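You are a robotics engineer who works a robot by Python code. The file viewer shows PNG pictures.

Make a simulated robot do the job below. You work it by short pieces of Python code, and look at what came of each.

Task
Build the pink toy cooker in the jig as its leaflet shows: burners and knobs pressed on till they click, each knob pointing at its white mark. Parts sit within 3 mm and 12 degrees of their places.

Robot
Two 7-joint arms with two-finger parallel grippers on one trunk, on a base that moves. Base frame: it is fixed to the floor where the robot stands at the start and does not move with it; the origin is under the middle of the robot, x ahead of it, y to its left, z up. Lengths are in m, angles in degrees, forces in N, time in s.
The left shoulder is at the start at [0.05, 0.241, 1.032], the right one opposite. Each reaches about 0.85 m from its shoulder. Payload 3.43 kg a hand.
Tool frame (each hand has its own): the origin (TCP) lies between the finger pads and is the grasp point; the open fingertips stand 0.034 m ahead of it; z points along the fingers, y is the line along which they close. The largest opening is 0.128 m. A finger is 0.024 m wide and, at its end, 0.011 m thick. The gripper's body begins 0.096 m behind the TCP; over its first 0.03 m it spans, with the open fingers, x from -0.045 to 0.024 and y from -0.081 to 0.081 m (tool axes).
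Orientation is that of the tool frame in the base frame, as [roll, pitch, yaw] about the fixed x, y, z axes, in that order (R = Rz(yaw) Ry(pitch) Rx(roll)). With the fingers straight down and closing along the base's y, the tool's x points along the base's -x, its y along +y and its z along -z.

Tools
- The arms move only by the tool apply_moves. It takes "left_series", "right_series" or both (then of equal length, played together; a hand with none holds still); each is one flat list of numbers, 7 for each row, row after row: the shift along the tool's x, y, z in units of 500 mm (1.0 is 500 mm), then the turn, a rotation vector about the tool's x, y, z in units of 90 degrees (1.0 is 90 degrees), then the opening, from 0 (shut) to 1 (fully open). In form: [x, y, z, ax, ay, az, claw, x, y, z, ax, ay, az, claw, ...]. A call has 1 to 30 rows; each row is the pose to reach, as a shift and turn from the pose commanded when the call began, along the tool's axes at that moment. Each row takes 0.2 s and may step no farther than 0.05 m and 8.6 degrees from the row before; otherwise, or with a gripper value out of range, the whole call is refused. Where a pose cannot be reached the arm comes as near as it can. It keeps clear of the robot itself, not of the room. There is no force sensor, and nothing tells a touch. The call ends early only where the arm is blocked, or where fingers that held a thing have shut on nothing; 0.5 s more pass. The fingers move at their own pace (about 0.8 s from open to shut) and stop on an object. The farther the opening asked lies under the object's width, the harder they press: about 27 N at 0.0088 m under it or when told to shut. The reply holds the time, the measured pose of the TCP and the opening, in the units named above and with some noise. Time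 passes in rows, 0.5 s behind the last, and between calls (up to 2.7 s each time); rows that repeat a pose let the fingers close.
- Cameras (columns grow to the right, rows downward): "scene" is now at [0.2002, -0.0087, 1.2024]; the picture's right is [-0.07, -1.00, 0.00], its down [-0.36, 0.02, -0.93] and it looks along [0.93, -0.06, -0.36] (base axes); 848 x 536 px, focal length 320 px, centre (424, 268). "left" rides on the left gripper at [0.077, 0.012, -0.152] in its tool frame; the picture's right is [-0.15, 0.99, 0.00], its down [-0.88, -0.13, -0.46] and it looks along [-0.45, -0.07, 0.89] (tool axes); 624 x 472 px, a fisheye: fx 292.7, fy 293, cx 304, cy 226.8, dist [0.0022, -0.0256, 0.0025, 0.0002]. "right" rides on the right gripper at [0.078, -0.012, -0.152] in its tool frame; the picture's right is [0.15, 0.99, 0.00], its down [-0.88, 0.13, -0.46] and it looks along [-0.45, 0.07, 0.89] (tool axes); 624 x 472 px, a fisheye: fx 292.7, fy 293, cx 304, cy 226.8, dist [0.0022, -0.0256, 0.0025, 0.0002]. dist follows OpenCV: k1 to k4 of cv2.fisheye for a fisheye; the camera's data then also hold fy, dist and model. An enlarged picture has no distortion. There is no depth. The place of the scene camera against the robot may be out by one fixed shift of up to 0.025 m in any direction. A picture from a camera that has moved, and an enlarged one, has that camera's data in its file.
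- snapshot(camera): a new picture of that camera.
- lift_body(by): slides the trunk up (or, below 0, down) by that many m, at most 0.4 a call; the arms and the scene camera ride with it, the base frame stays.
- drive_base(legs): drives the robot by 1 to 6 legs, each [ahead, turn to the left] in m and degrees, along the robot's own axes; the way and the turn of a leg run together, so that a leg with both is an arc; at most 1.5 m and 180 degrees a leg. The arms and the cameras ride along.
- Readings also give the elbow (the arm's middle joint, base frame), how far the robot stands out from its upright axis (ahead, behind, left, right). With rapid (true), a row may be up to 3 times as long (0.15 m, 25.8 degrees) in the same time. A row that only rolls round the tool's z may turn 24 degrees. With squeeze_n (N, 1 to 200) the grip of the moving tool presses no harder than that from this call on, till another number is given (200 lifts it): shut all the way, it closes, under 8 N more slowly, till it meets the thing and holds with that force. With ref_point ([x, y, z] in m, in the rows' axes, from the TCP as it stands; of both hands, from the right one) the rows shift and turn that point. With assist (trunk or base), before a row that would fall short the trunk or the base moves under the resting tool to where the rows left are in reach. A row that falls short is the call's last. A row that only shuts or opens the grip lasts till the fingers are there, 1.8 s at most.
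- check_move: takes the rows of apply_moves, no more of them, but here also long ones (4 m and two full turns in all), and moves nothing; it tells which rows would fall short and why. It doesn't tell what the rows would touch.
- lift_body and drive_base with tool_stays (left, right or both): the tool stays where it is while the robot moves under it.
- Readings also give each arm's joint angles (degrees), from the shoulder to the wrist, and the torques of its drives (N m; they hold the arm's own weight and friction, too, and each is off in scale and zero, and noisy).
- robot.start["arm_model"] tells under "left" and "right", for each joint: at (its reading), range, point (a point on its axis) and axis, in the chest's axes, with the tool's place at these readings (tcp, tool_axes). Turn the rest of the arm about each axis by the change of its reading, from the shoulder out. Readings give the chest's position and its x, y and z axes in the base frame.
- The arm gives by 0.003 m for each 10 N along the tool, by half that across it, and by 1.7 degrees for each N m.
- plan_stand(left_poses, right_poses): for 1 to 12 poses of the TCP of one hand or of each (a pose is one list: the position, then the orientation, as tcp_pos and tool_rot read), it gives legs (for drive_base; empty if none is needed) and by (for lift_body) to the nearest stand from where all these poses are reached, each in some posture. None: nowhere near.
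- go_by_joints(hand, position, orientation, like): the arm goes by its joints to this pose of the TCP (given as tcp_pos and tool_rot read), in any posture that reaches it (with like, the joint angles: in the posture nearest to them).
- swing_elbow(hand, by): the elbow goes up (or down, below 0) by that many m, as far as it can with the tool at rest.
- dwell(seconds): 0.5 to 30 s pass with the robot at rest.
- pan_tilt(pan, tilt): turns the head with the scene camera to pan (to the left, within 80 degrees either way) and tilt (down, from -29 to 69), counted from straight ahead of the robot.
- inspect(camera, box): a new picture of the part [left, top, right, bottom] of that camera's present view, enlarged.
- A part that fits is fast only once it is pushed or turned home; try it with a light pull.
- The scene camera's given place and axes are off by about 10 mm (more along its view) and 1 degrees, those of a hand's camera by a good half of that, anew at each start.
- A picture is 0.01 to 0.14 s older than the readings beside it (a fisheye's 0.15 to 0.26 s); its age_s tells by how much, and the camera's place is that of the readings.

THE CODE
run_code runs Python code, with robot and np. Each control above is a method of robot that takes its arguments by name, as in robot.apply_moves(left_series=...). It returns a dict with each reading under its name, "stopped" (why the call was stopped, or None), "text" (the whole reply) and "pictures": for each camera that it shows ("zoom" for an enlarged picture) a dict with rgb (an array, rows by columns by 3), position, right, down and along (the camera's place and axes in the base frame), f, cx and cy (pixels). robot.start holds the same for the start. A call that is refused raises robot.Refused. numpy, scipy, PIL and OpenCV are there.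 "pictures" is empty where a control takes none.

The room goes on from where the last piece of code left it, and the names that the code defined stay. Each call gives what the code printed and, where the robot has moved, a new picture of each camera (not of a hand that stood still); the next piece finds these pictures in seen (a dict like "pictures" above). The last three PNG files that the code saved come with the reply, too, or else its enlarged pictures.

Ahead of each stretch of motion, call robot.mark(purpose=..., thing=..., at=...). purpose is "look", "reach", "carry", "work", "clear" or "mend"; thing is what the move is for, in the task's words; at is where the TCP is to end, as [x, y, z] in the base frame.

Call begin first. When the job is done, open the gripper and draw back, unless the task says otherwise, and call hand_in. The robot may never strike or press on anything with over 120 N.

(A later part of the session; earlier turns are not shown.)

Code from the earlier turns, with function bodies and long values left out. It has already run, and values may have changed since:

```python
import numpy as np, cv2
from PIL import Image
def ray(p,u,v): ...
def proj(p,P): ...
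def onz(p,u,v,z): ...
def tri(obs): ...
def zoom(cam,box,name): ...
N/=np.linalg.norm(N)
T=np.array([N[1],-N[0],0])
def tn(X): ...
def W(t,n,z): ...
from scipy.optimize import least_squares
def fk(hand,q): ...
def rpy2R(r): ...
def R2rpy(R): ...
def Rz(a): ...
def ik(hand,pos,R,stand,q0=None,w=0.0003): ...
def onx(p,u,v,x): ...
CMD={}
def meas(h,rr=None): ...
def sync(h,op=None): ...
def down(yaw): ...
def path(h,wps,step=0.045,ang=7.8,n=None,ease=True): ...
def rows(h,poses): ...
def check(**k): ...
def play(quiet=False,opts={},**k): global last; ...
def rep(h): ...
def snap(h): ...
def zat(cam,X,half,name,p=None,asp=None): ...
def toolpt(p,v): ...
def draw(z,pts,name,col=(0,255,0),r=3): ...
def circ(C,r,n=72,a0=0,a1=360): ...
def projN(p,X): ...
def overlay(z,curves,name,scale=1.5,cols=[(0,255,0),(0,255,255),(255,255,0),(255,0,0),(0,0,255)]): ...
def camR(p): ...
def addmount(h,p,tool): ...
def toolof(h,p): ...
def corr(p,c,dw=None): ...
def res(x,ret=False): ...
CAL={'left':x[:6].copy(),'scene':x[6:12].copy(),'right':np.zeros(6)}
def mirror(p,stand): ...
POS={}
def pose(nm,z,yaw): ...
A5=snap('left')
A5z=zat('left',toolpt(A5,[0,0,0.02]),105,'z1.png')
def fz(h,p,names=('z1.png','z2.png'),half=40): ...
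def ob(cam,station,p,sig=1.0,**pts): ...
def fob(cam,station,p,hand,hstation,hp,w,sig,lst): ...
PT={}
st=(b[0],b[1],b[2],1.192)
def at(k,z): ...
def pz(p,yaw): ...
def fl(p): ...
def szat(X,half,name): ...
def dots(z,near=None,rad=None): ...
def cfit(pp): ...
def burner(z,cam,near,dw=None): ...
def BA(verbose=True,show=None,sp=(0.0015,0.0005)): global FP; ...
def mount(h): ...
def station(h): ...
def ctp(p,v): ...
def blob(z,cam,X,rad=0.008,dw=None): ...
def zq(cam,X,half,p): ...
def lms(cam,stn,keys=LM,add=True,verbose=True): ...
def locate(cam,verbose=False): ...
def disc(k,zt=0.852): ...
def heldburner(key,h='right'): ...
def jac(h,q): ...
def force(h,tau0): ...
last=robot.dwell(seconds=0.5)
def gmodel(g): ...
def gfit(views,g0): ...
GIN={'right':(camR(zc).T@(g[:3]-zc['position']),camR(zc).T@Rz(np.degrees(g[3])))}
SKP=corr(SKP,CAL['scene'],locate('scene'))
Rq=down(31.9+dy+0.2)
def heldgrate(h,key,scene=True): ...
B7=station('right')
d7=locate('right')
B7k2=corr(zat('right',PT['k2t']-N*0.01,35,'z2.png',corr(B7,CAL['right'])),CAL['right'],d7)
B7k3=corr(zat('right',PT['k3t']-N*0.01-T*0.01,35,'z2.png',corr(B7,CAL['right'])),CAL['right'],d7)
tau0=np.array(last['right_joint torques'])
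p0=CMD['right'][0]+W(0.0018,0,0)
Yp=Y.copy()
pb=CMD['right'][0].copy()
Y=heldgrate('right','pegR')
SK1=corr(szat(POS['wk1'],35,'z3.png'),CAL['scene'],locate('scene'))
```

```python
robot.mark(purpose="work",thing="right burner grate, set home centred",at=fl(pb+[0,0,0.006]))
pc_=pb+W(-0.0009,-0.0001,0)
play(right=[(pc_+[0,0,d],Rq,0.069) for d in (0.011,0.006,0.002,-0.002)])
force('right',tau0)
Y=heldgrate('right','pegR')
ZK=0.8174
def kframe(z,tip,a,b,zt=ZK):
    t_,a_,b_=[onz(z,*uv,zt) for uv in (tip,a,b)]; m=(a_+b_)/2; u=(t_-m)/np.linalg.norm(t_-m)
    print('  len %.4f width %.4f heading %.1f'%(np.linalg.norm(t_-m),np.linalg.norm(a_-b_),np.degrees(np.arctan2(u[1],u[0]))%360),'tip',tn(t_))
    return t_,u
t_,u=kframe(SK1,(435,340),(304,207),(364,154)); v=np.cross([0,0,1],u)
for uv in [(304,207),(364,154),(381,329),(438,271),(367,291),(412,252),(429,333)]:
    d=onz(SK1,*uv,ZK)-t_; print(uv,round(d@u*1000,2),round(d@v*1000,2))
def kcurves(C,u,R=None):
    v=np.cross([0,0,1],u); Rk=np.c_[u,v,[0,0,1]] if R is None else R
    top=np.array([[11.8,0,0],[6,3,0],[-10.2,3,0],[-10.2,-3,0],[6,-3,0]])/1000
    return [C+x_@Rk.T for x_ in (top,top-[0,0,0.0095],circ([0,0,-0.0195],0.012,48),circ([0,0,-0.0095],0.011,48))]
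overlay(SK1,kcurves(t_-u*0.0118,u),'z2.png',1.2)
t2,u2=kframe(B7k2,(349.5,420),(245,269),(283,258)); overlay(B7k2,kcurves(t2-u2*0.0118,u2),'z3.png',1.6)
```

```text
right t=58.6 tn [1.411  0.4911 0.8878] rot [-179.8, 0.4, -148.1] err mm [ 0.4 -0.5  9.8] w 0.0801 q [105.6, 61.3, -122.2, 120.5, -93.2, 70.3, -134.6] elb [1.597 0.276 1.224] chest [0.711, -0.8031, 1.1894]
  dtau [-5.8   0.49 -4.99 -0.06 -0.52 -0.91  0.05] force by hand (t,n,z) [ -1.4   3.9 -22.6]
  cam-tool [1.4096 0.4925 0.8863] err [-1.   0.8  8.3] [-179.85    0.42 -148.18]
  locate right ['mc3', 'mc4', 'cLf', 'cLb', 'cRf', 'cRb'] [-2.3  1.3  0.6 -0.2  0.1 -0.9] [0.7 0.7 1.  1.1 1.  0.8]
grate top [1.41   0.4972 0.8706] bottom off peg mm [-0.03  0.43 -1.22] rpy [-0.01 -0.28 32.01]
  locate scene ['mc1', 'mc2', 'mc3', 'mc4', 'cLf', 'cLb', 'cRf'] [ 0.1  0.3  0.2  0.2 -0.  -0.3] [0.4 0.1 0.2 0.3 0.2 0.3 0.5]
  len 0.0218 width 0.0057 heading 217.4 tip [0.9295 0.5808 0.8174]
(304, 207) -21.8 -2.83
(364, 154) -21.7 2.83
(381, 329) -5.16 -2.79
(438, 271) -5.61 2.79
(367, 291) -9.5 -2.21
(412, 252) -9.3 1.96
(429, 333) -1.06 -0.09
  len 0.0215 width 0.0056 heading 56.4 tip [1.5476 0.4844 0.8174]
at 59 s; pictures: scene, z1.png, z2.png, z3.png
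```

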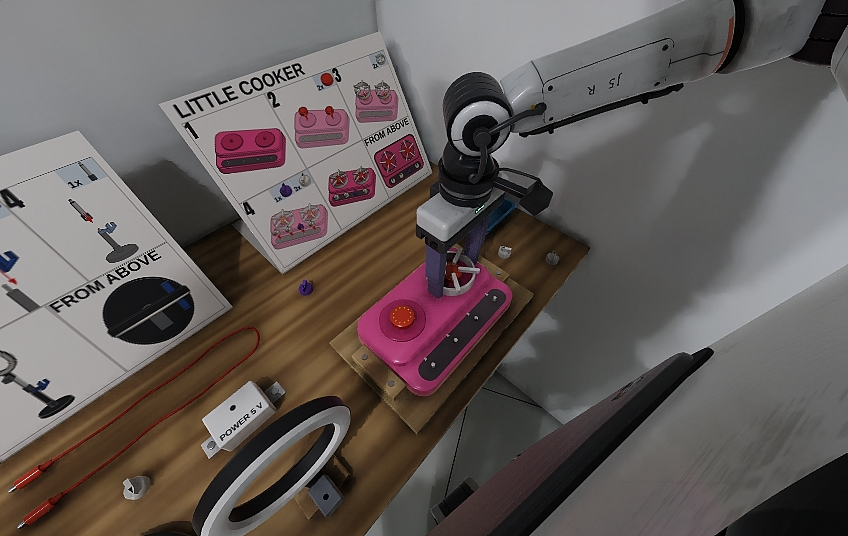

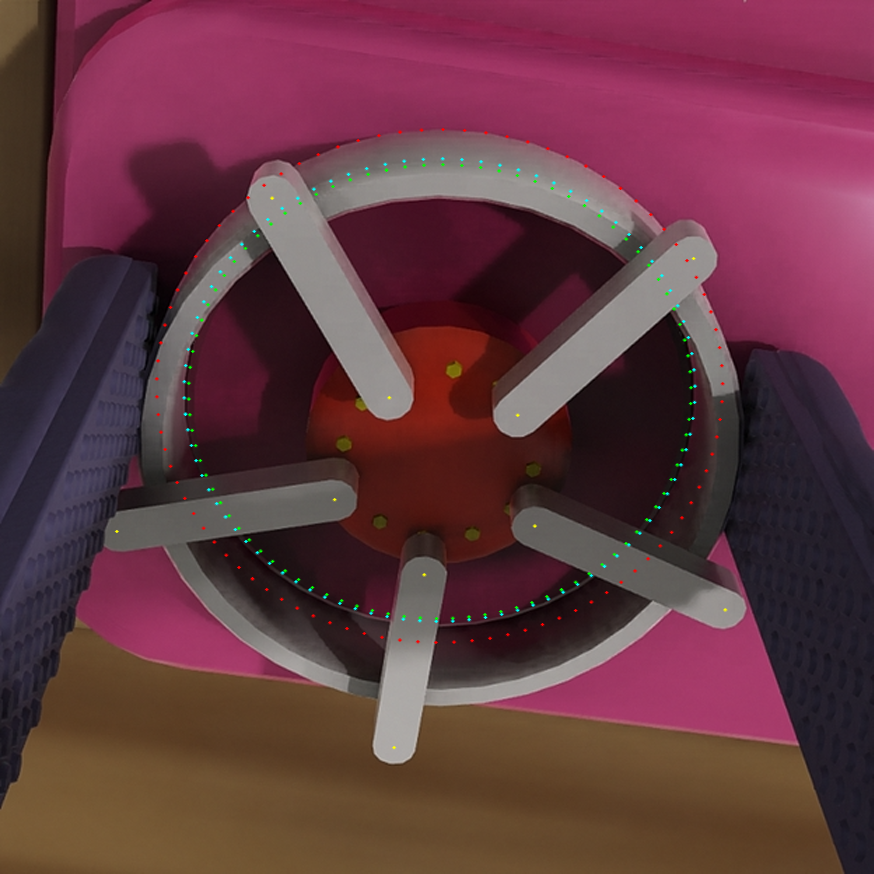

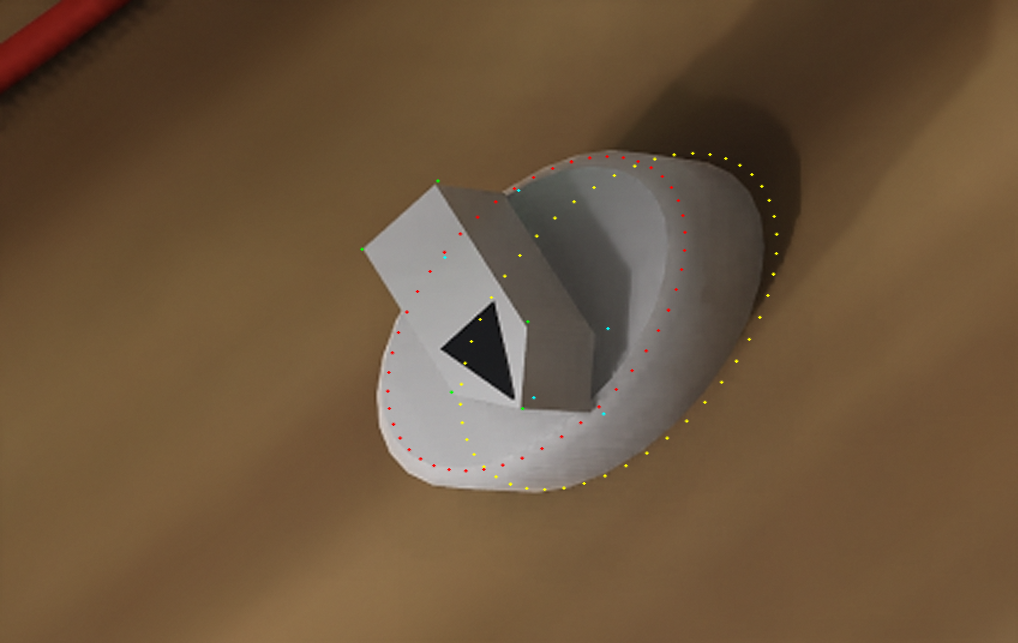

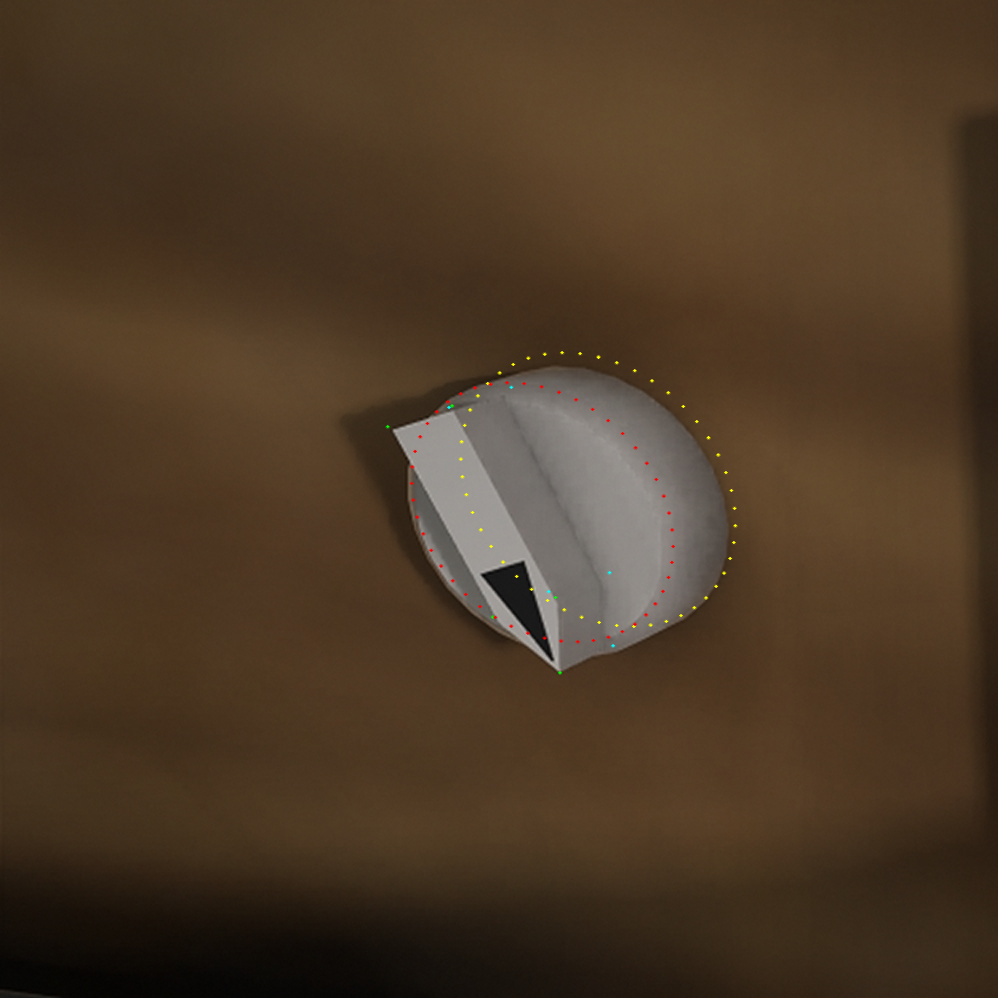

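```python
def kres(x):
    ut,hf,ht,rb,rc,rt=x; C=t_-u*ut; o=[]
    for uv in [(635,200),(620,150),(627,255),(560,350),(480,403)]: o.append(np.linalg.norm((onz(SK1,*uv,ZK-ht)-C)[:2])-rb)
    for uv in [(315,330),(330,380),(360,404),(505,125),(460,139),(322,283)]: o.append(np.linalg.norm((onz(SK1,*uv,ZK-hf-0.0012)-C)[:2])-rc)
    for uv in [(555,200),(540,155),(500,138),(535,275)]: o.append(np.linalg.norm((onz(SK1,*uv,ZK-hf)-C)[:2])-rt)
    for a,b in [((421,162),(364,154)),((494,281),(438,271)),((492,343),(435,340))]: o+=list((onz(SK1,*a,ZK-hf)-onz(SK1,*b,ZK))[:2])
    C=t2-u2*ut
    for uv in [(350,229),(400,245),(440,285),(454,330),(435,380)]: o.append(np.linalg.norm((onz(B7k2,*uv,ZK-ht)-C)[:2])-rb)
    for uv in [(255,305),(265,345),(295,383)]: o.append(np.linalg.norm((onz(B7k2,*uv,ZK-hf-0.0012)-C)[:2])-rc)
    C=tp_-up*ut
    for uv in [(450,366),(410,355),(500,352),(540,312)]: o.append(np.linalg.norm((onz(SKP,*uv,ZK-ht)-C)[:2])-rb)
    for uv in [(369,280),(385,240),(490,204),(525,228)]: o.append(np.linalg.norm((onz(SKP,*uv,ZK-hf-0.0012)-C)[:2])-rc)
    return np.array(o)*1000
tp_,up=kframe(SKP,(421,292),(423,172),(461,170))
so=least_squares(kres,[0.0112,0.008,0.018,0.012,0.012,0.011],x_scale=0.001); print(so.x*1000,so.fun.round(2))
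t3,u3=kframe(B7k3,(353,436),(407,357),(431,384))
UT=so.x[0]
KN={'wk1':(t_-u*UT,u),'wk2':(t2-u2*UT,u2),'wk3':(t3-u3*UT,u3),'purple':(tp_-up*UT,up)}
def hd(u): return np.degrees(np.arctan2(u[1],u[0]))%360
for k,(C,uu) in KN.items(): print(k,tn(C),hd(uu))
print(tn(PT['k3t']),tn(PT['k2t']),tn(PT['kpt']))
Rk=down(hd(u3)-180); tg=KN['wk3'][0]*[1,1,0]+[0,0,0.8365]
pn=pc_+[0,0,0.006]
pl=[(pn,Rq,0.096)]+path('right',[(pn+W(0.002,0,0.035),Rq,0.096),(W(1.52,0.44,0.925),down(185),0.06),(tg+W(-0.004,0.002,0.04),Rk,0.044),(tg,Rk,0.044)],step=0.035)
print(check(right=pl))
q=np.array(last['right_joint angles'])
for p_,R_,o_ in pl:
    q,e,ea,pp=ik('right',p_,R_,st,q); print(tn(p_),round(o_,3),q.round(),round(e,4),round(ea,1),tn(pp[3]))
```

```text
len 0.0212 width 0.0055 heading 169.3 tip [1.2323 0.679  0.8174]
[11.1031  8.0223 17.9023 11.7104 11.5972 10.3717] [-0.14  0.26 -0.08 -0.46 -0.03  0.17  0.05  0.23  0.25 -0.    0.42 -0.15
  0.13  0.24 -0.23 -0.13 -0.03 -0.46 -0.05  0.07  0.03 -0.02 -0.15 -0.08
 -0.07 -0.04 -0.14 -0.09 -0.09  0.45  0.25  0.21 -0.09 -0.01 -0.26 -0.41
 -0.15]
  len 0.0215 width 0.0055 heading 341.7 tip [1.6099 0.4048 0.8174]
wk1 [0.9285 0.5919 0.8174] 217.38902015253385
wk2 [1.5522 0.4743 0.8174] 56.356628243660936
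wk3 [1.6014 0.3977 0.8174] 341.68716944790987
purple [1.2398 0.6871 0.8174] 169.3127831877814
[1.6111 0.4047 0.8169] [1.5482 0.4848 0.8168] [1.2331 0.6801 0.8169]
every row is in reach
[1.4106 0.4917 0.886 ] 0.096 [ 105.   61. -122.  120.  -93.   70. -135.] 0.0 0.0 [1.5954 0.2782 1.2251]
[1.411  0.4917 0.8999] 0.079 [ 107.   62. -121.  121.  -91.   72. -136.] 0.0 0.0 [1.5962 0.2742 1.2294]
[1.4128 0.4916 0.9211] 0.096 [ 110.   63. -120.  121.  -89.   75. -136.] 0.0 0.0 [1.5974 0.2678 1.2355]
[1.4254 0.4862 0.9229] 0.087 [ 110.   65. -120.  122.  -89.   76. -132.] 0.0 0.0 [1.6016 0.2542 1.233 ]
[1.4516 0.4737 0.924 ] 0.079 [ 112.   71. -121.  122.  -90.   77. -131.] 0.0 0.0 [1.6083 0.2257 1.2255]
[1.4834 0.4582 0.9247] 0.071 [ 113.   78. -121.  121.  -91.   80. -131.] 0.0 0.0 [1.6127 0.1922 1.2147]
[1.5129 0.4436 0.925 ] 0.062 [ 114.   83. -121.  120.  -92.   82. -131.] 0.0 0.0 [1.6133 0.1635 1.2039]
[1.5371 0.4312 0.9225] 0.057 [ 114.   88. -121.  119.  -93.   83. -130.] 0.0 0.0 [1.6117 0.1423 1.195 ]
[1.5629 0.4178 0.912 ] 0.053 [ 114.   91. -122.  116.  -94.   83. -130.] 0.0 0.0 [1.6089 0.1232 1.1861]
[1.5849 0.4062 0.8959] 0.048 [ 112.   94. -123.  114.  -96.   81. -128.] 0.0 0.0 [1.6061 0.1102 1.1801]
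[1.5971 0.3998 0.8775] 0.044 [ 111.   95. -125.  112.  -97.   78. -125.] 0.0 0.0 [1.6051 0.1063 1.1781]
[1.6008 0.398  0.8522] 0.044 [ 109.   94. -127.  110.  -98.   73. -125.] 0.0 0.0 [1.6063 0.1116 1.1794]
[1.6014 0.3977 0.8365] 0.044 [ 107.   92. -129.  108.  -98.   69. -124.] 0.0 0.0 [1.6076 0.1173 1.1808]
at 59 s; pictures: scene
```

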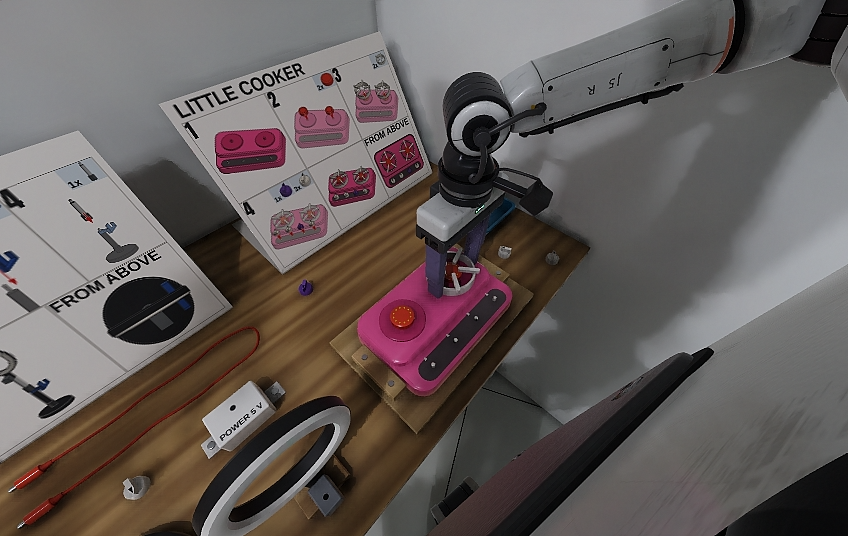

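```python
print('table end',tn(onz(B7k3,30,275,0.7995)),tn(onz(B7k3,148,615,0.7995)))
robot.mark(purpose="clear",thing="right burner grate",at=fl(pn+[0,0,0.035]))
play(right=[(pn,Rq,0.069),(pn,Rq,0.096)],quiet=True); print(last['right_gripper_width']); assert last['right_gripper_width']>0.09
robot.mark(purpose="reach",thing="white knob at the table's corner",at=fl(tg))
pl=path('right',[(pn+W(0.002,0,0.035),Rq,0.096),(W(1.52,0.44,0.925),down(185),0.06),(tg+W(-0.004,0.002,0.045),Rk,0.044),(tg+[0,0,0.003],Rk,0.044)],step=0.035)+[(tg,Rk,0.044)]
print([(tn(p_[0]).round(3),round(p_[2],3)) for p_ in pl])
play(right=pl)
B8=station('right'); print(last['stands out'])
KM=np.array([[11.1,0,0],[-10.45,2.8,0],[-10.45,-2.8,0]])/1000
def kcurves(C,Rk):
    top=np.array([[11.1,0,0],[5.7,2.8,0],[-10.45,2.8,0],[-10.45,-2.8,0],[5.7,-2.8,0]])/1000
    return [C+x_@Rk.T for x_ in (top,top-[0,0,0.008],circ([0,0,-0.018],0.0117,48),circ([0,0,-0.008],0.0104,48))]
C=KN['wk3'][0]
z=zat('right',C-[0,0,0.008],50,'z1.png',corr(B8,CAL['right'])); overlay(corr(z,CAL['right']),kcurves(C,Rz(hd(u3))),'z1.png',1.2)
z=szat(C,40,'z3.png')
```

```text
table end [1.684  0.3849 0.7995] [1.6839 0.4505 0.7995]
0.0959
[(array([1.411, 0.492, 0.909]), np.float64(0.096)), (array([1.416, 0.49 , 0.922]), np.float64(0.092)), (array([1.437, 0.481, 0.924]), np.float64(0.083)), (array([1.47 , 0.465, 0.924]), np.float64(0.074)), (array([1.503, 0.448, 0.925]), np.float64(0.065)), (array([1.53 , 0.435, 0.924]), np.float64(0.058)), (array([1.558, 0.42 , 0.916]), np.float64(0.054)), (array([1.583, 0.407, 0.901]), np.float64(0.049)), (array([1.597, 0.4  , 0.883]), np.float64(0.044)), (array([1.601, 0.398, 0.857]), np.float64(0.044)), (array([1.601, 0.398, 0.84 ]), np.float64(0.044)), (array([1.601, 0.398, 0.836]), 0.044)]
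right t=62.1 tn [1.6013 0.3966 0.8374] rot [-179.8, -0.1, 161.8] err mm [-0.1 -1.1  0.9] w 0.0443 q [102.0, 91.8, -124.5, 108.3, -97.8, 69.1, -124.2] elb [1.611 0.12  1.184] chest [0.7131, -0.8018, 1.1929]
  cam-tool [1.6028 0.3975 0.8354] err [ 1.4 -0.2 -1.1] [-179.81   -0.09  161.87]
[0.389, 0.28, 0.599, 0.607]
at 62 s; pictures: scene, right, z1.png, z3.png
```

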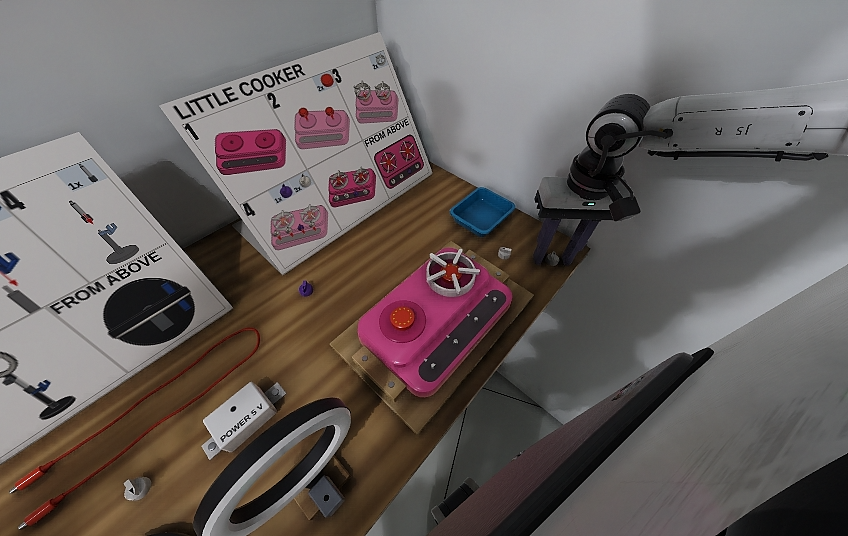

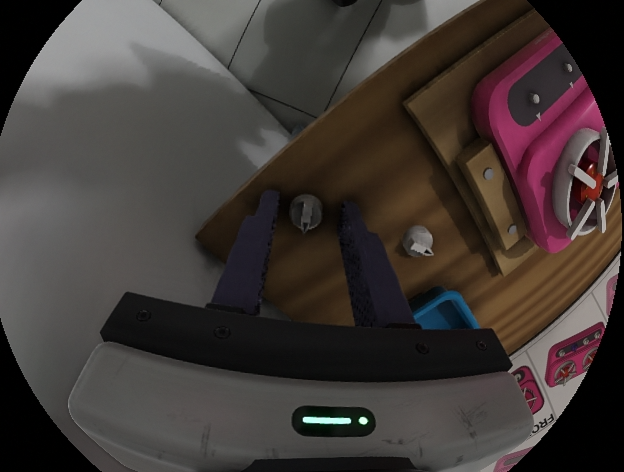

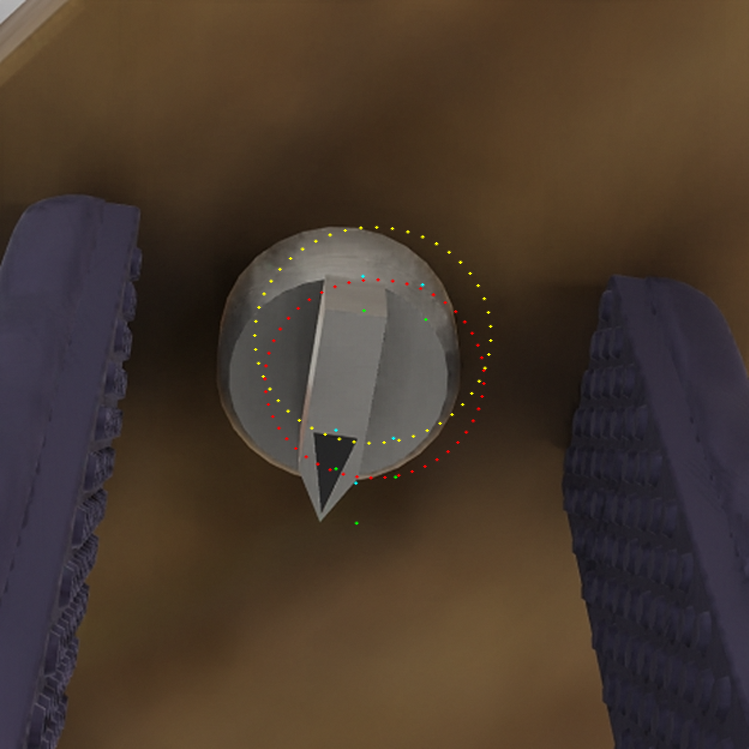

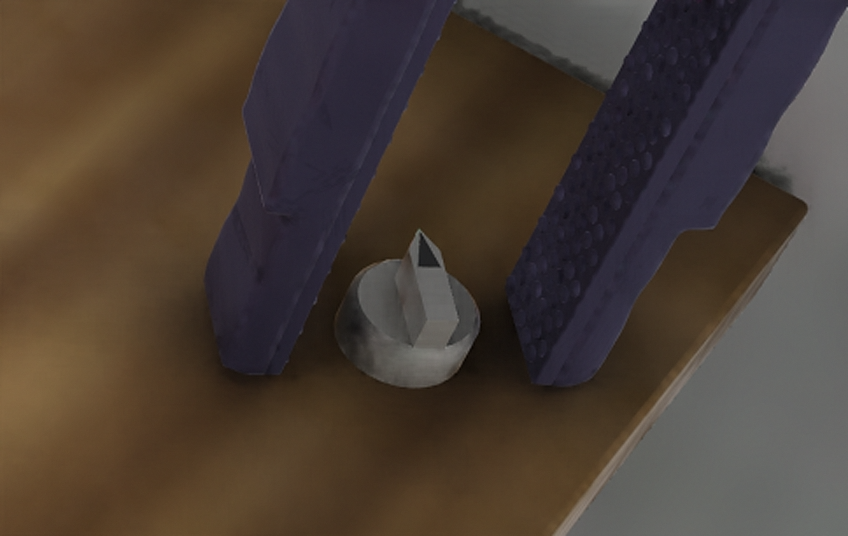

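```python
play(right=[(tg,Rk,0.014)])
B9=station('right')
B9z=corr(zat('right',ctp(B9,[0,0,0.026]),50,'z1.png',corr(B9,CAL['right'])),CAL['right'])
SB9=corr(szat(C,40,'z3.png'),CAL['scene'],locate('scene'))
sync('left'); L1=station('left'); CMD['left'][0],CMD['left'][1]=(L1['ctool'][0]+L1['tool'][0])/2,L1['ctool'][1]
uvL=[(405,198),(487,390),(337,508),(156,432),(170,234),(338,315),(369,369),(320,413),(260,385),(269,324)]
zc=corr(A5z,CAL['left']); T5=toolof('left',A5); g=gfit([(zc,uvL)],np.r_[T5[0]-[0,0,0.016],np.radians(-42)])
GIN['left']=(camR(zc).T@(g[:3]-zc['position']),camR(zc).T@Rz(np.degrees(g[3])))
ginL=T5[1].T@(g[:3]-T5[0]); dyL=R2rpy(T5[1])[2]%360-np.degrees(g[3]); print('in tool',ginL,dyL)
RqL=down(31.9+dyL)
hv=at('pegL',0.898)-RqL@np.array([ginL[0],ginL[1],0])
plL=path('left',[(W(1.08,0.555,1.04),down(214)),(W(1.245,0.515,0.955),RqL),(hv+W(-0.003,0.002,0.024),RqL),(hv+[0,0,0.002],RqL)],step=0.042)+[(hv,RqL,0.069)]
print(check(left=plL+[(hv-[0,0,0.018],RqL,0.069)]))
q=np.array(last['left_joint angles'])
for p_,R_,o_ in plL:
    q,e,ea,pp=ik('left',p_,R_,st,q); print(tn(p_),round(o_,3),q.round(),round(e,4),round(ea,1),tn(pp[3]))
```

```text
right t=63.0 tn [1.6014 0.3965 0.8374] rot [-179.8, -0.1, 161.8] err mm [-0.  -1.1  0.9] w 0.0217 q [102.0, 91.8, -124.5, 108.3, -97.8, 69.1, -124.2] elb [1.611 0.12  1.184] chest [0.7131, -0.8018, 1.1929]
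  cam-tool [1.6029 0.3975 0.8353] err [ 1.4 -0.2 -1.2] [-179.8    -0.09  161.87]
  locate scene ['mc1', 'mc2', 'mc3', 'mc4', 'cLb', 'cRf', 'cRb'] [ 0.2  0.6 -0.1  0.3 -0.1 -0.3] [0.5 0.1 0.3 0.3 0.5 0.5 0.4]
  cam-tool [0.8273 0.5443 1.0995] err [-0.3  1.   0.5] [-179.92   -0.14 -143.88]
  grate [0.8473 0.3895 1.0835] yaw -41.7 rms 1.28
in tool [-0.006  -0.0002  0.0162] 179.57974785905893
every row is in reach
[0.8526 0.5481 1.0964] 0.069 [ 90.  67. -58. 129. -69. 114. -97.] 0.0 0.0 [0.5906 0.4778 1.2024]
[0.8941 0.554  1.09  ] 0.069 [ 90.  58. -61. 127. -71. 113. -91.] 0.0 0.0 [0.6228 0.5121 1.2028]
[0.9348 0.5581 1.0818] 0.069 [ 90.  50. -64. 125. -74. 112. -87.] 0.0 0.0 [0.6575 0.5396 1.2025]
[0.9747 0.5603 1.0721] 0.069 [ 90.  43. -66. 122. -77. 110. -83.] 0.0 0.0 [0.6935 0.5608 1.2012]
[1.0137 0.5604 1.0613] 0.069 [ 90.  35. -69. 118. -80. 108. -80.] 0.0 0.0 [0.7298 0.5762 1.1992]
[1.0516 0.5582 1.0495] 0.069 [ 90.  28. -71. 114. -83. 107. -78.] 0.0 0.0 [0.7658 0.5865 1.1964]
[1.0884 0.5538 1.037 ] 0.069 [ 89.  22. -74. 110. -85. 105. -77.] 0.0 0.0 [0.8011 0.5922 1.1929]
[1.125  0.5478 1.0218] 0.069 [ 88.  15. -76. 106. -88. 103. -76.] 0.0 0.0 [0.8362 0.5937 1.1879]
[1.1614 0.5404 1.0038] 0.069 [ 87.   9. -79. 101. -91. 101. -75.] 0.0 0.0 [0.8708 0.5912 1.1812]
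[1.1969 0.5314 0.984 ] 0.069 [ 86.   3. -81.  95. -93.  99. -76.] 0.0 0.0 [0.9046 0.5847 1.1736]
[1.231  0.5204 0.9636] 0.069 [ 85.  -4. -83.  89. -96.  97. -76.] 0.0 0.0 [0.9371 0.5744 1.1655]
[1.2663 0.5059 0.944 ] 0.069 [ 83. -10. -85.  82. -98.  95. -76.] 0.0 0.0 [0.9712 0.559  1.1578]
[1.2934 0.4929 0.9205] 0.069 [ 81. -16. -88.  75. -99.  92. -77.] 0.0 0.0 [0.997  0.5429 1.1478]
[1.296  0.4911 0.9   ] 0.069 [  79.  -16.  -90.   74. -101.   90.  -77.] 0.0 0.0 [0.9992 0.5395 1.1377]
[1.296  0.4911 0.898 ] 0.069 [  79.  -16.  -90.   74. -101.   90.  -78.] 0.0 0.0 [0.9992 0.5393 1.1367]
at 63 s; pictures: scene, right, z1.png, z3.png
```

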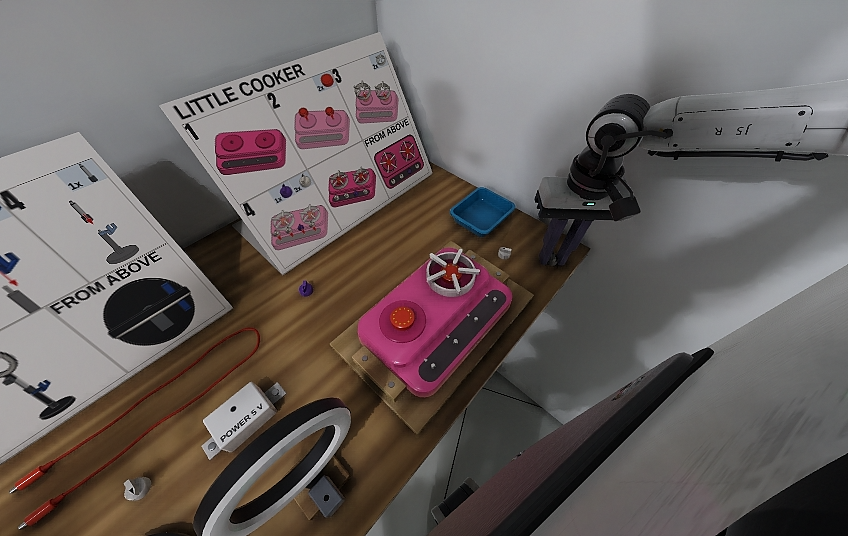

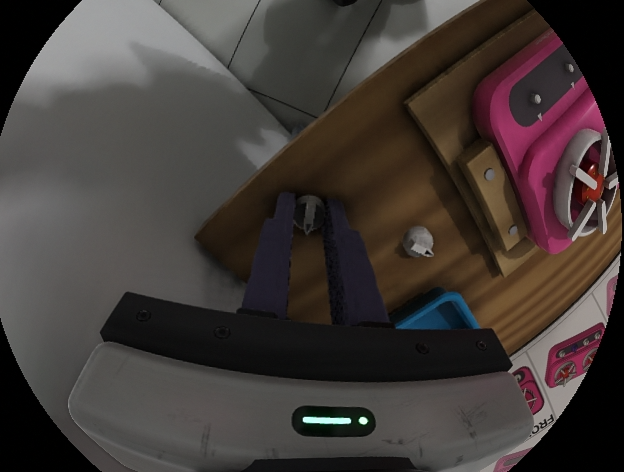

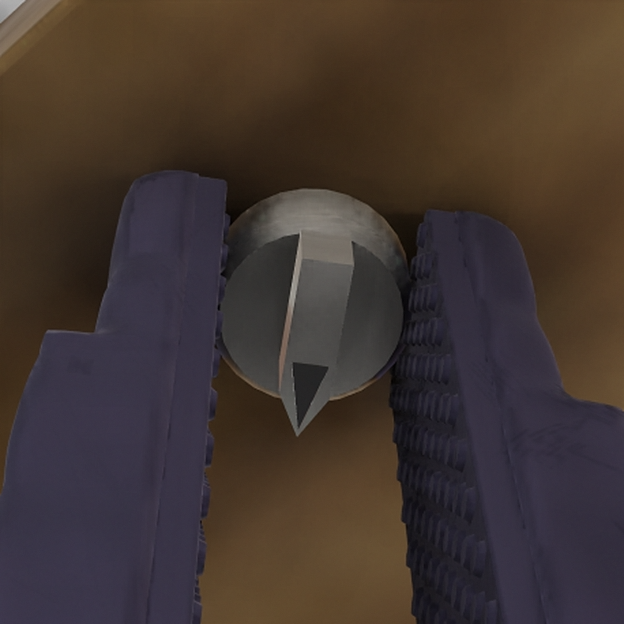

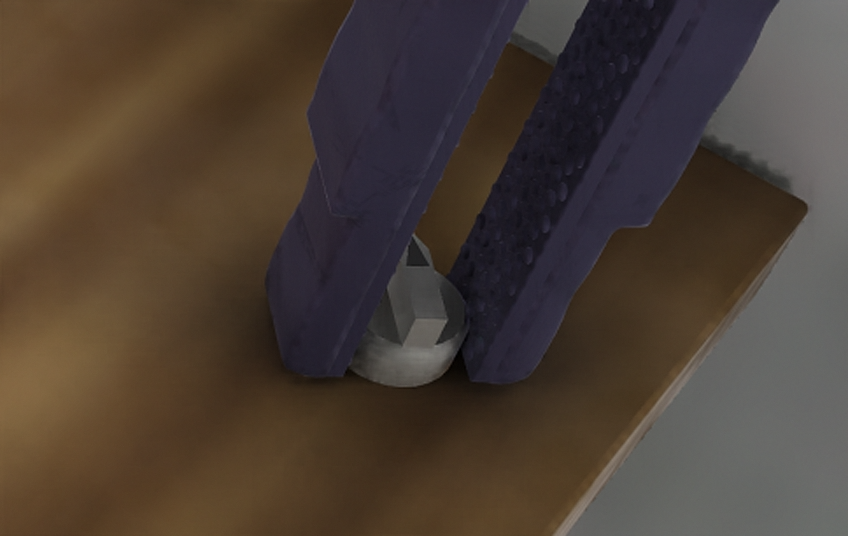

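```python
robot.mark(purpose="carry",thing="white burner grate, onto the left burner",at=fl(hv-[0,0,0.011]))
play(left=plL)
L2s=station('left')
lms('left','LB2')
Y=heldgrate('left','pegL')
```

```text
left t=66.5 tn [1.2962 0.4914 0.8958] rot [-180.0, 0.1, -148.5] err mm [ 0.3  0.3 -2.2] w 0.0797 q [85.6, -16.8, -96.6, 73.8, -92.7, 83.6, -77.1] elb [1.004 0.542 1.168] chest [0.7125, -0.8036, 1.1897]
  cam-tool [1.2958 0.4905 0.8957] err [-0.1 -0.7 -2.3] [-179.97    0.09 -148.44]
    mc1 area 45.9 d [-3.69  0.25] False
    mc2 area 13.9 d [-0.1  -2.14] True
    mc3 area 13.7 d [ 0.2  -2.18] True
    mc4 area 13.7 d [ 0.5  -2.08] True
    cLf area 49.6 d [-1.22 -2.25] True
    cLb area 49.3 d [-1.31 -1.6 ] True
    cRf area 49.2 d [ 0.91 -1.76] True
    cRb area 92.1 d [-1.18 -0.9 ] False
  cam-tool [1.2958 0.4905 0.8957] err [-0.1 -0.7 -2.3] [-179.97    0.09 -148.44]
  locate left ['mc2', 'mc3', 'mc4', 'cLf', 'cLb', 'cRf'] [-0.8 -1.1 -1.3  2.1  0.9 -1.9] [0.8 0.5 0.5 0.5 0.5 0.5]
grate top [1.2967 0.4988 0.8776] bottom off peg mm [0.54 1.65 5.81] rpy [-0.1   0.06 31.9 ]
  locate scene ['mc1', 'mc2', 'mc3', 'mc4', 'cLb', 'cRf', 'cRb'] [-0.1  0.5  0.1  0.3 -0.1 -0.4] [0.2 0.2 0.4 0.5 0.4 0.4 0.6]
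at 66 s; pictures: scene, left, z1.png, z3.png
```

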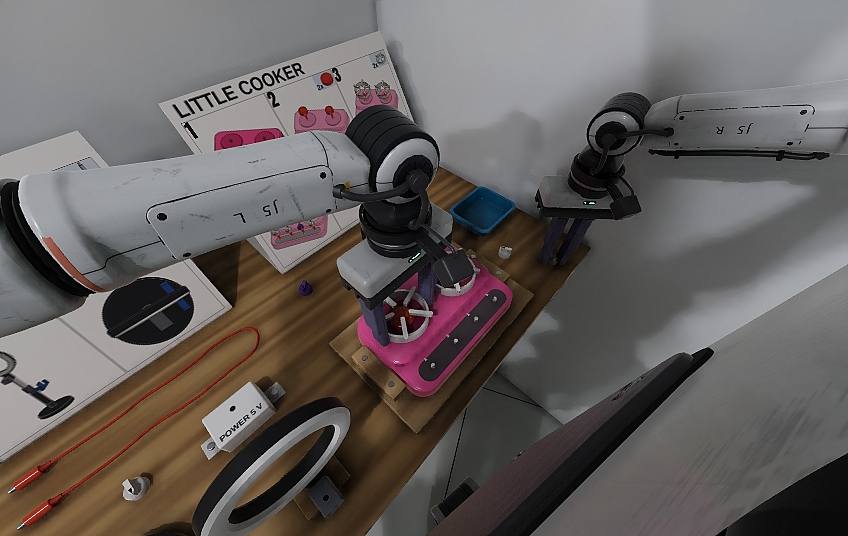

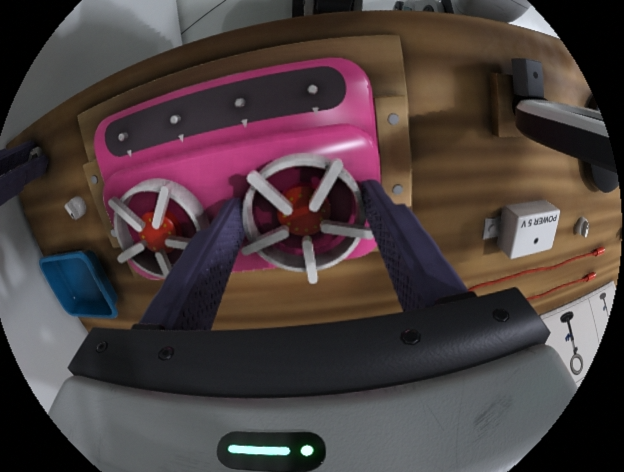

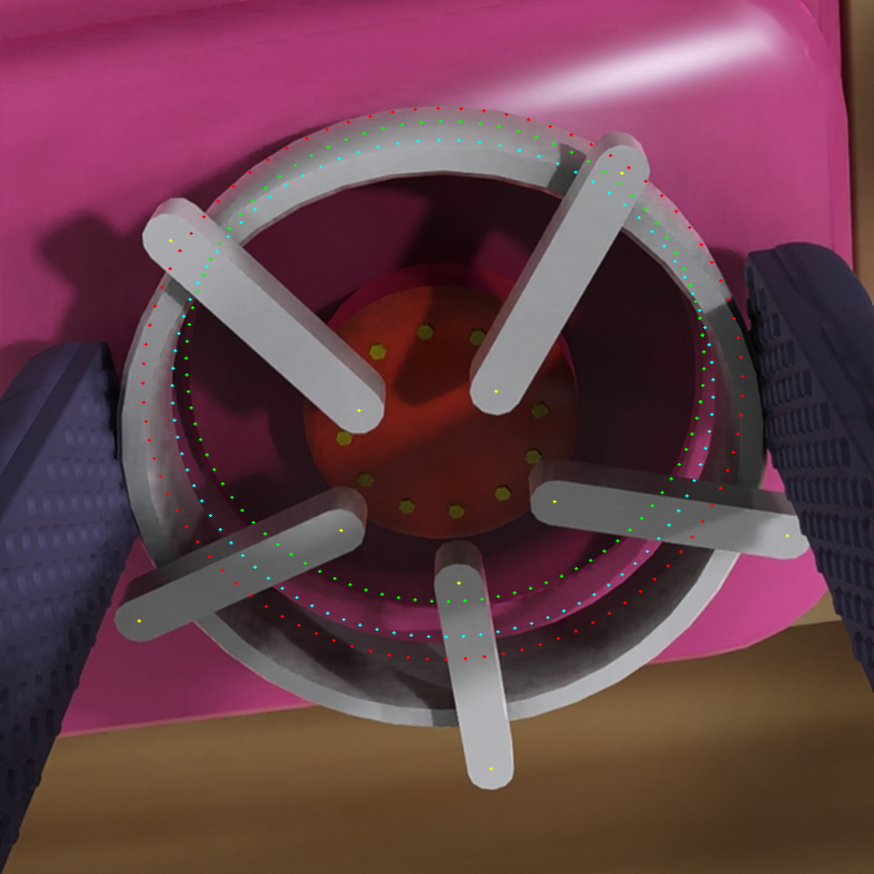

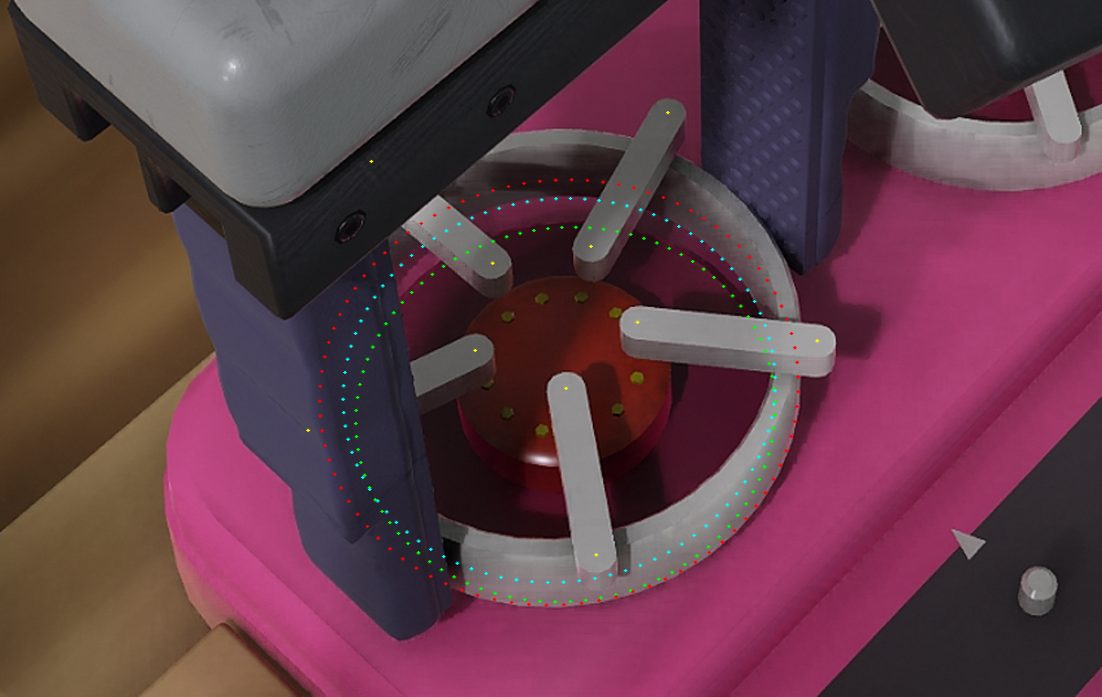

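```python
dL=locate('left')
L2k=corr(zat('left',KN['wk1'][0],28,'z2.png',corr(L2s,CAL['left'])),CAL['left'],dL)
tau0=np.array(last['left_joint torques'])
p0=CMD['left'][0]+W(-0.0005,-0.0014,0)
robot.mark(purpose="work",thing="white burner grate, pressed on round the left burner",at=fl(p0-[0,0,0.007]))
play(left=[(p0-[0,0,d],RqL,0.069) for d in (0.0015,0.0045,0.0085,0.013)])
force('left',tau0)
Y=heldgrate('left','pegL')
```

```text
locate left ['mc2', 'mc3', 'mc4', 'cLf', 'cLb', 'cRf'] [-0.8 -1.1 -1.3  2.1  0.9 -1.9] [0.8 0.5 0.5 0.5 0.5 0.5]
left t=67.5 tn [1.2952 0.4895 0.8875] rot [-180.0, 0.1, -148.5] err mm [-0.3 -0.3  2.5] w 0.0797 q [84.8, -16.9, -97.4, 73.8, -93.2, 82.9, -76.9] elb [1.004 0.54  1.161] chest [0.7126, -0.8035, 1.1908]
  dtau [-2.76  0.74 -1.64 -0.18 -0.02 -0.17 -0.26] force by hand (t,n,z) [ 0.7 -0.  -6.8]
  cam-tool [1.2959 0.4889 0.8885] err [ 0.5 -0.9  3.5] [-179.95    0.04 -148.46]
  locate left ['mc2', 'mc3', 'mc4', 'cLf', 'cLb', 'cRf'] [-1.3 -1.2 -1.1  1.2  1.6 -2.4] [1.5 0.1 0.6 0.4 0.6 0.4]
grate top [1.2958 0.4968 0.8699] bottom off peg mm [-0.34 -0.41 -1.89] rpy [-0.14  0.12 31.9 ]
  locate scene ['mc1', 'mc2', 'mc3', 'mc4', 'cLb', 'cRf', 'cRb'] [-0.1  0.6 -0.1  0.3  0.1 -0.4] [0.5 0.2 0.4 0.4 0.8 0.3 0.8]
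at 67 s; pictures: scene, left, z2.png, z1.png, z3.png
```

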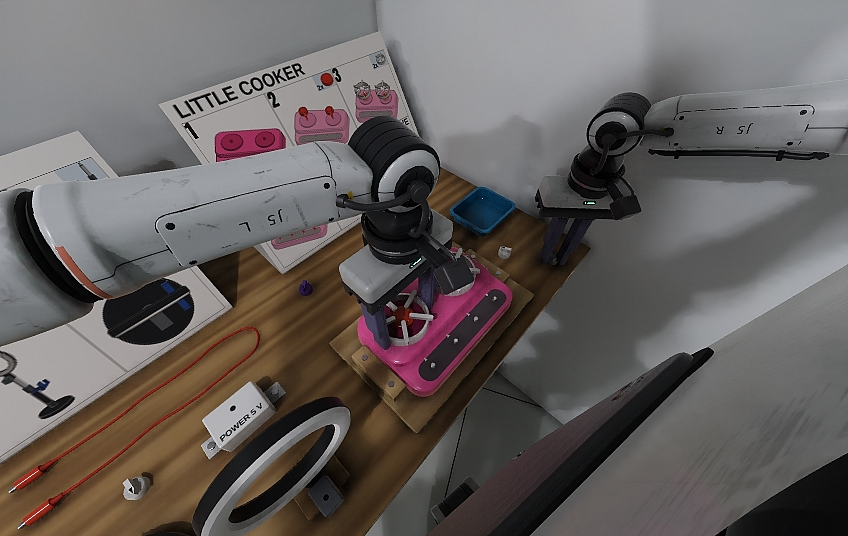

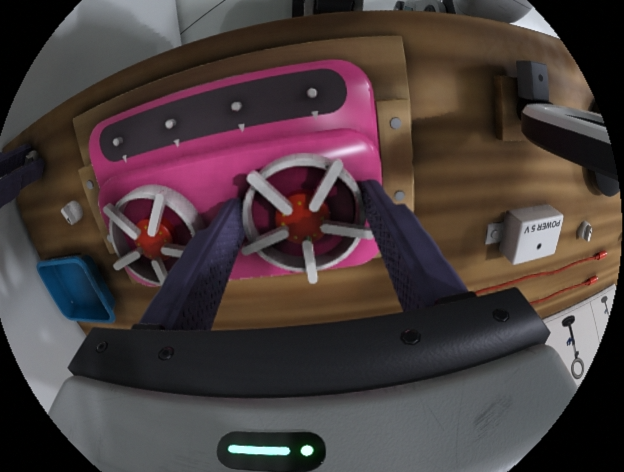

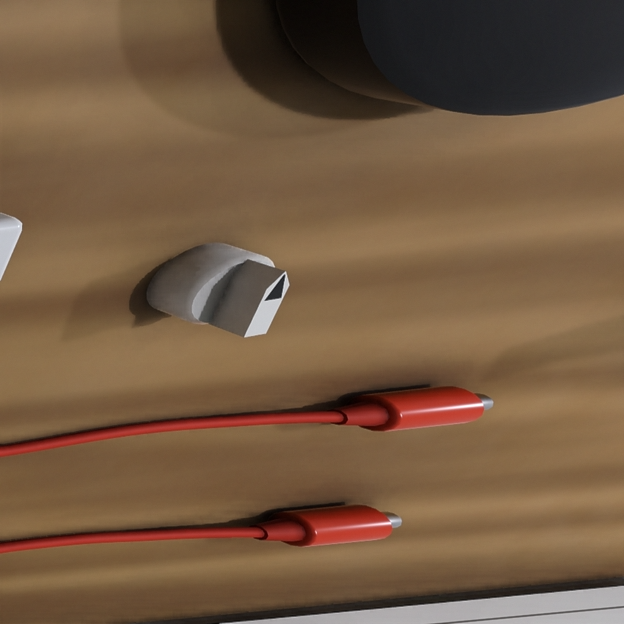

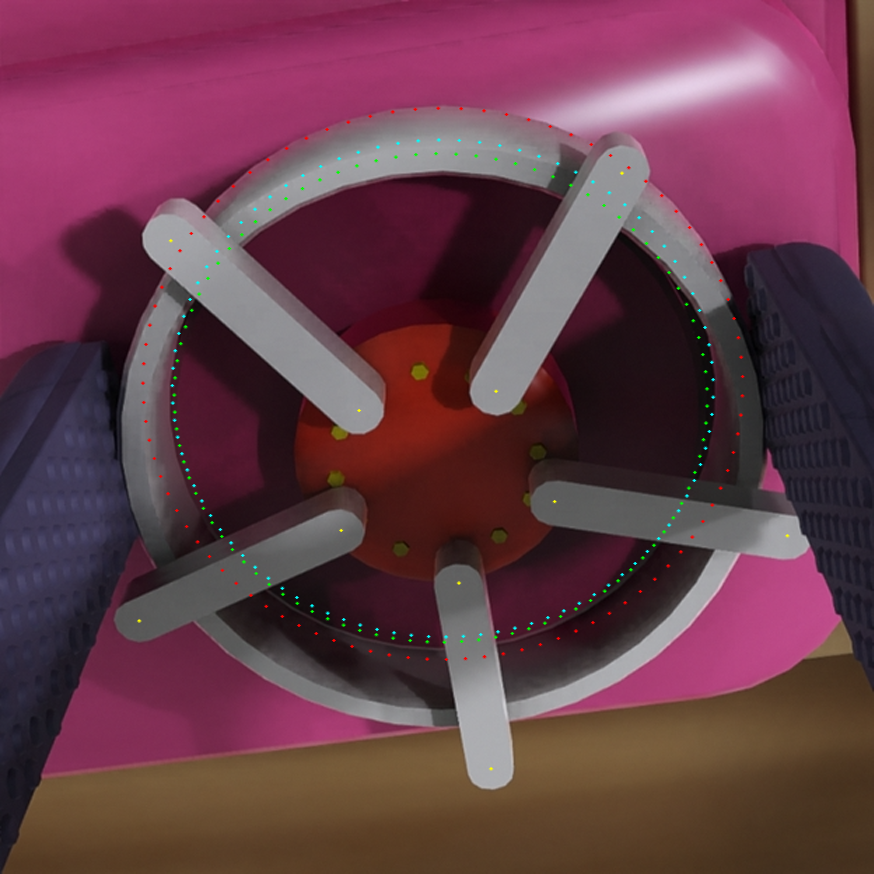

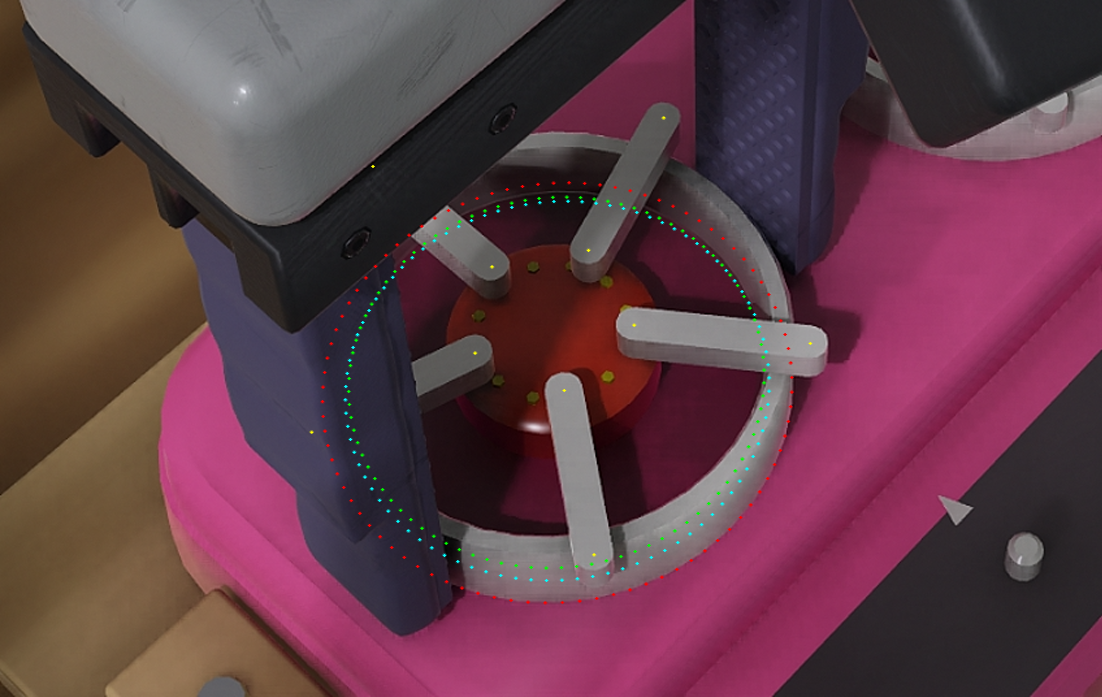

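```python
print(tn(tri([(L2k,287,271),(SK1,435,340)])[0]),tri([(L2k,287,271),(SK1,435,340)])[1],tn(t_))
pb=CMD['left'][0].copy(); pn=pb+[0,0,0.0045]
play(left=[(pb-[0,0,0.003],RqL,0.069),(pn,RqL,0.069)],quiet=True)
robot.mark(purpose="clear",thing="left burner grate",at=fl(pn+[0,0,0.035]))
play(left=[(pn,RqL,0.093)],quiet=True); print(last['left_gripper_width']); assert last['left_gripper_width']>0.088
Rk1=down(217.4); tg1=KN['wk1'][0]*[1,1,0]+[0,0,0.8385]
robot.mark(purpose="reach",thing="white knob by the ring light",at=fl(tg1))
pl=path('left',[(pn+W(-0.001,0.001,0.037),RqL,0.093),(W(1.19,0.565,0.945),down(214),0.075),(W(1.02,0.592,0.93),Rk1,0.05),(tg1+W(0.005,0,0.05),Rk1,0.044),(tg1+[0,0,0.003],Rk1,0.044)],step=0.04)+[(tg1,Rk1,0.044)]
print([(tn(p_[0]).round(3),round(p_[2],3)) for p_ in pl]); c_=check(left=pl); print(c_); assert 'every row' in c_
play(left=pl)
L3s=station('left')
C=KN['wk1'][0]
z=zat('left',C-[0,0,0.008],50,'z1.png',corr(L3s,CAL['left'])); overlay(corr(z,CAL['left']),kcurves(C,Rz(217.4)),'z1.png',1.2)
z=szat(C,60,'z3.png')
z=szat((PT['pegL']+PT['pegR'])/2,90,'z2.png')
```

```text
[0.9298 0.5807 0.8179] [0.000178092199279088, 0.00017809219927912266] [0.9295 0.5808 0.8174]
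0.0929
[(array([1.295, 0.49 , 0.914]), np.float64(0.093)), (array([1.29 , 0.494, 0.931]), np.float64(0.091)), (array([1.267, 0.512, 0.938]), np.float64(0.086)), (array([1.232, 0.536, 0.943]), np.float64(0.081)), (array([1.198, 0.56 , 0.945]), np.float64(0.076)), (array([1.168, 0.576, 0.945]), np.float64(0.071)), (array([1.135, 0.584, 0.943]), np.float64(0.066)), (array([1.1  , 0.588, 0.94 ]), np.float64(0.061)), (array([1.064, 0.59 , 0.936]), np.float64(0.057)), (array([1.03 , 0.591, 0.932]), np.float64(0.052)), (array([0.995, 0.593, 0.924]), np.float64(0.049)), (array([0.958, 0.593, 0.91 ]), np.float64(0.046)), (array([0.934, 0.592, 0.891]), np.float64(0.044)), (array([0.929, 0.592, 0.861]), np.float64(0.044)), (array([0.928, 0.592, 0.842]), np.float64(0.044)), (array([0.928, 0.592, 0.838]), 0.044)]
every row is in reach
left t=72.8 tn [0.9287 0.5915 0.8382] rot [-180.0, 0.0, -142.5] err mm [ 0.2 -0.4 -0.3] w 0.0457 q [79.5, 53.0, -100.9, 118.5, -105.1, 76.2, -94.2] elb [0.646 0.525 1.152] chest [0.7129, -0.8024, 1.191]
  cam-tool [0.9289 0.5921 0.8377] err [ 0.4  0.2 -0.8] [-179.91   -0.03 -142.45]
at 73 s; pictures: scene, left, z1.png, z3.png, z2.png
```

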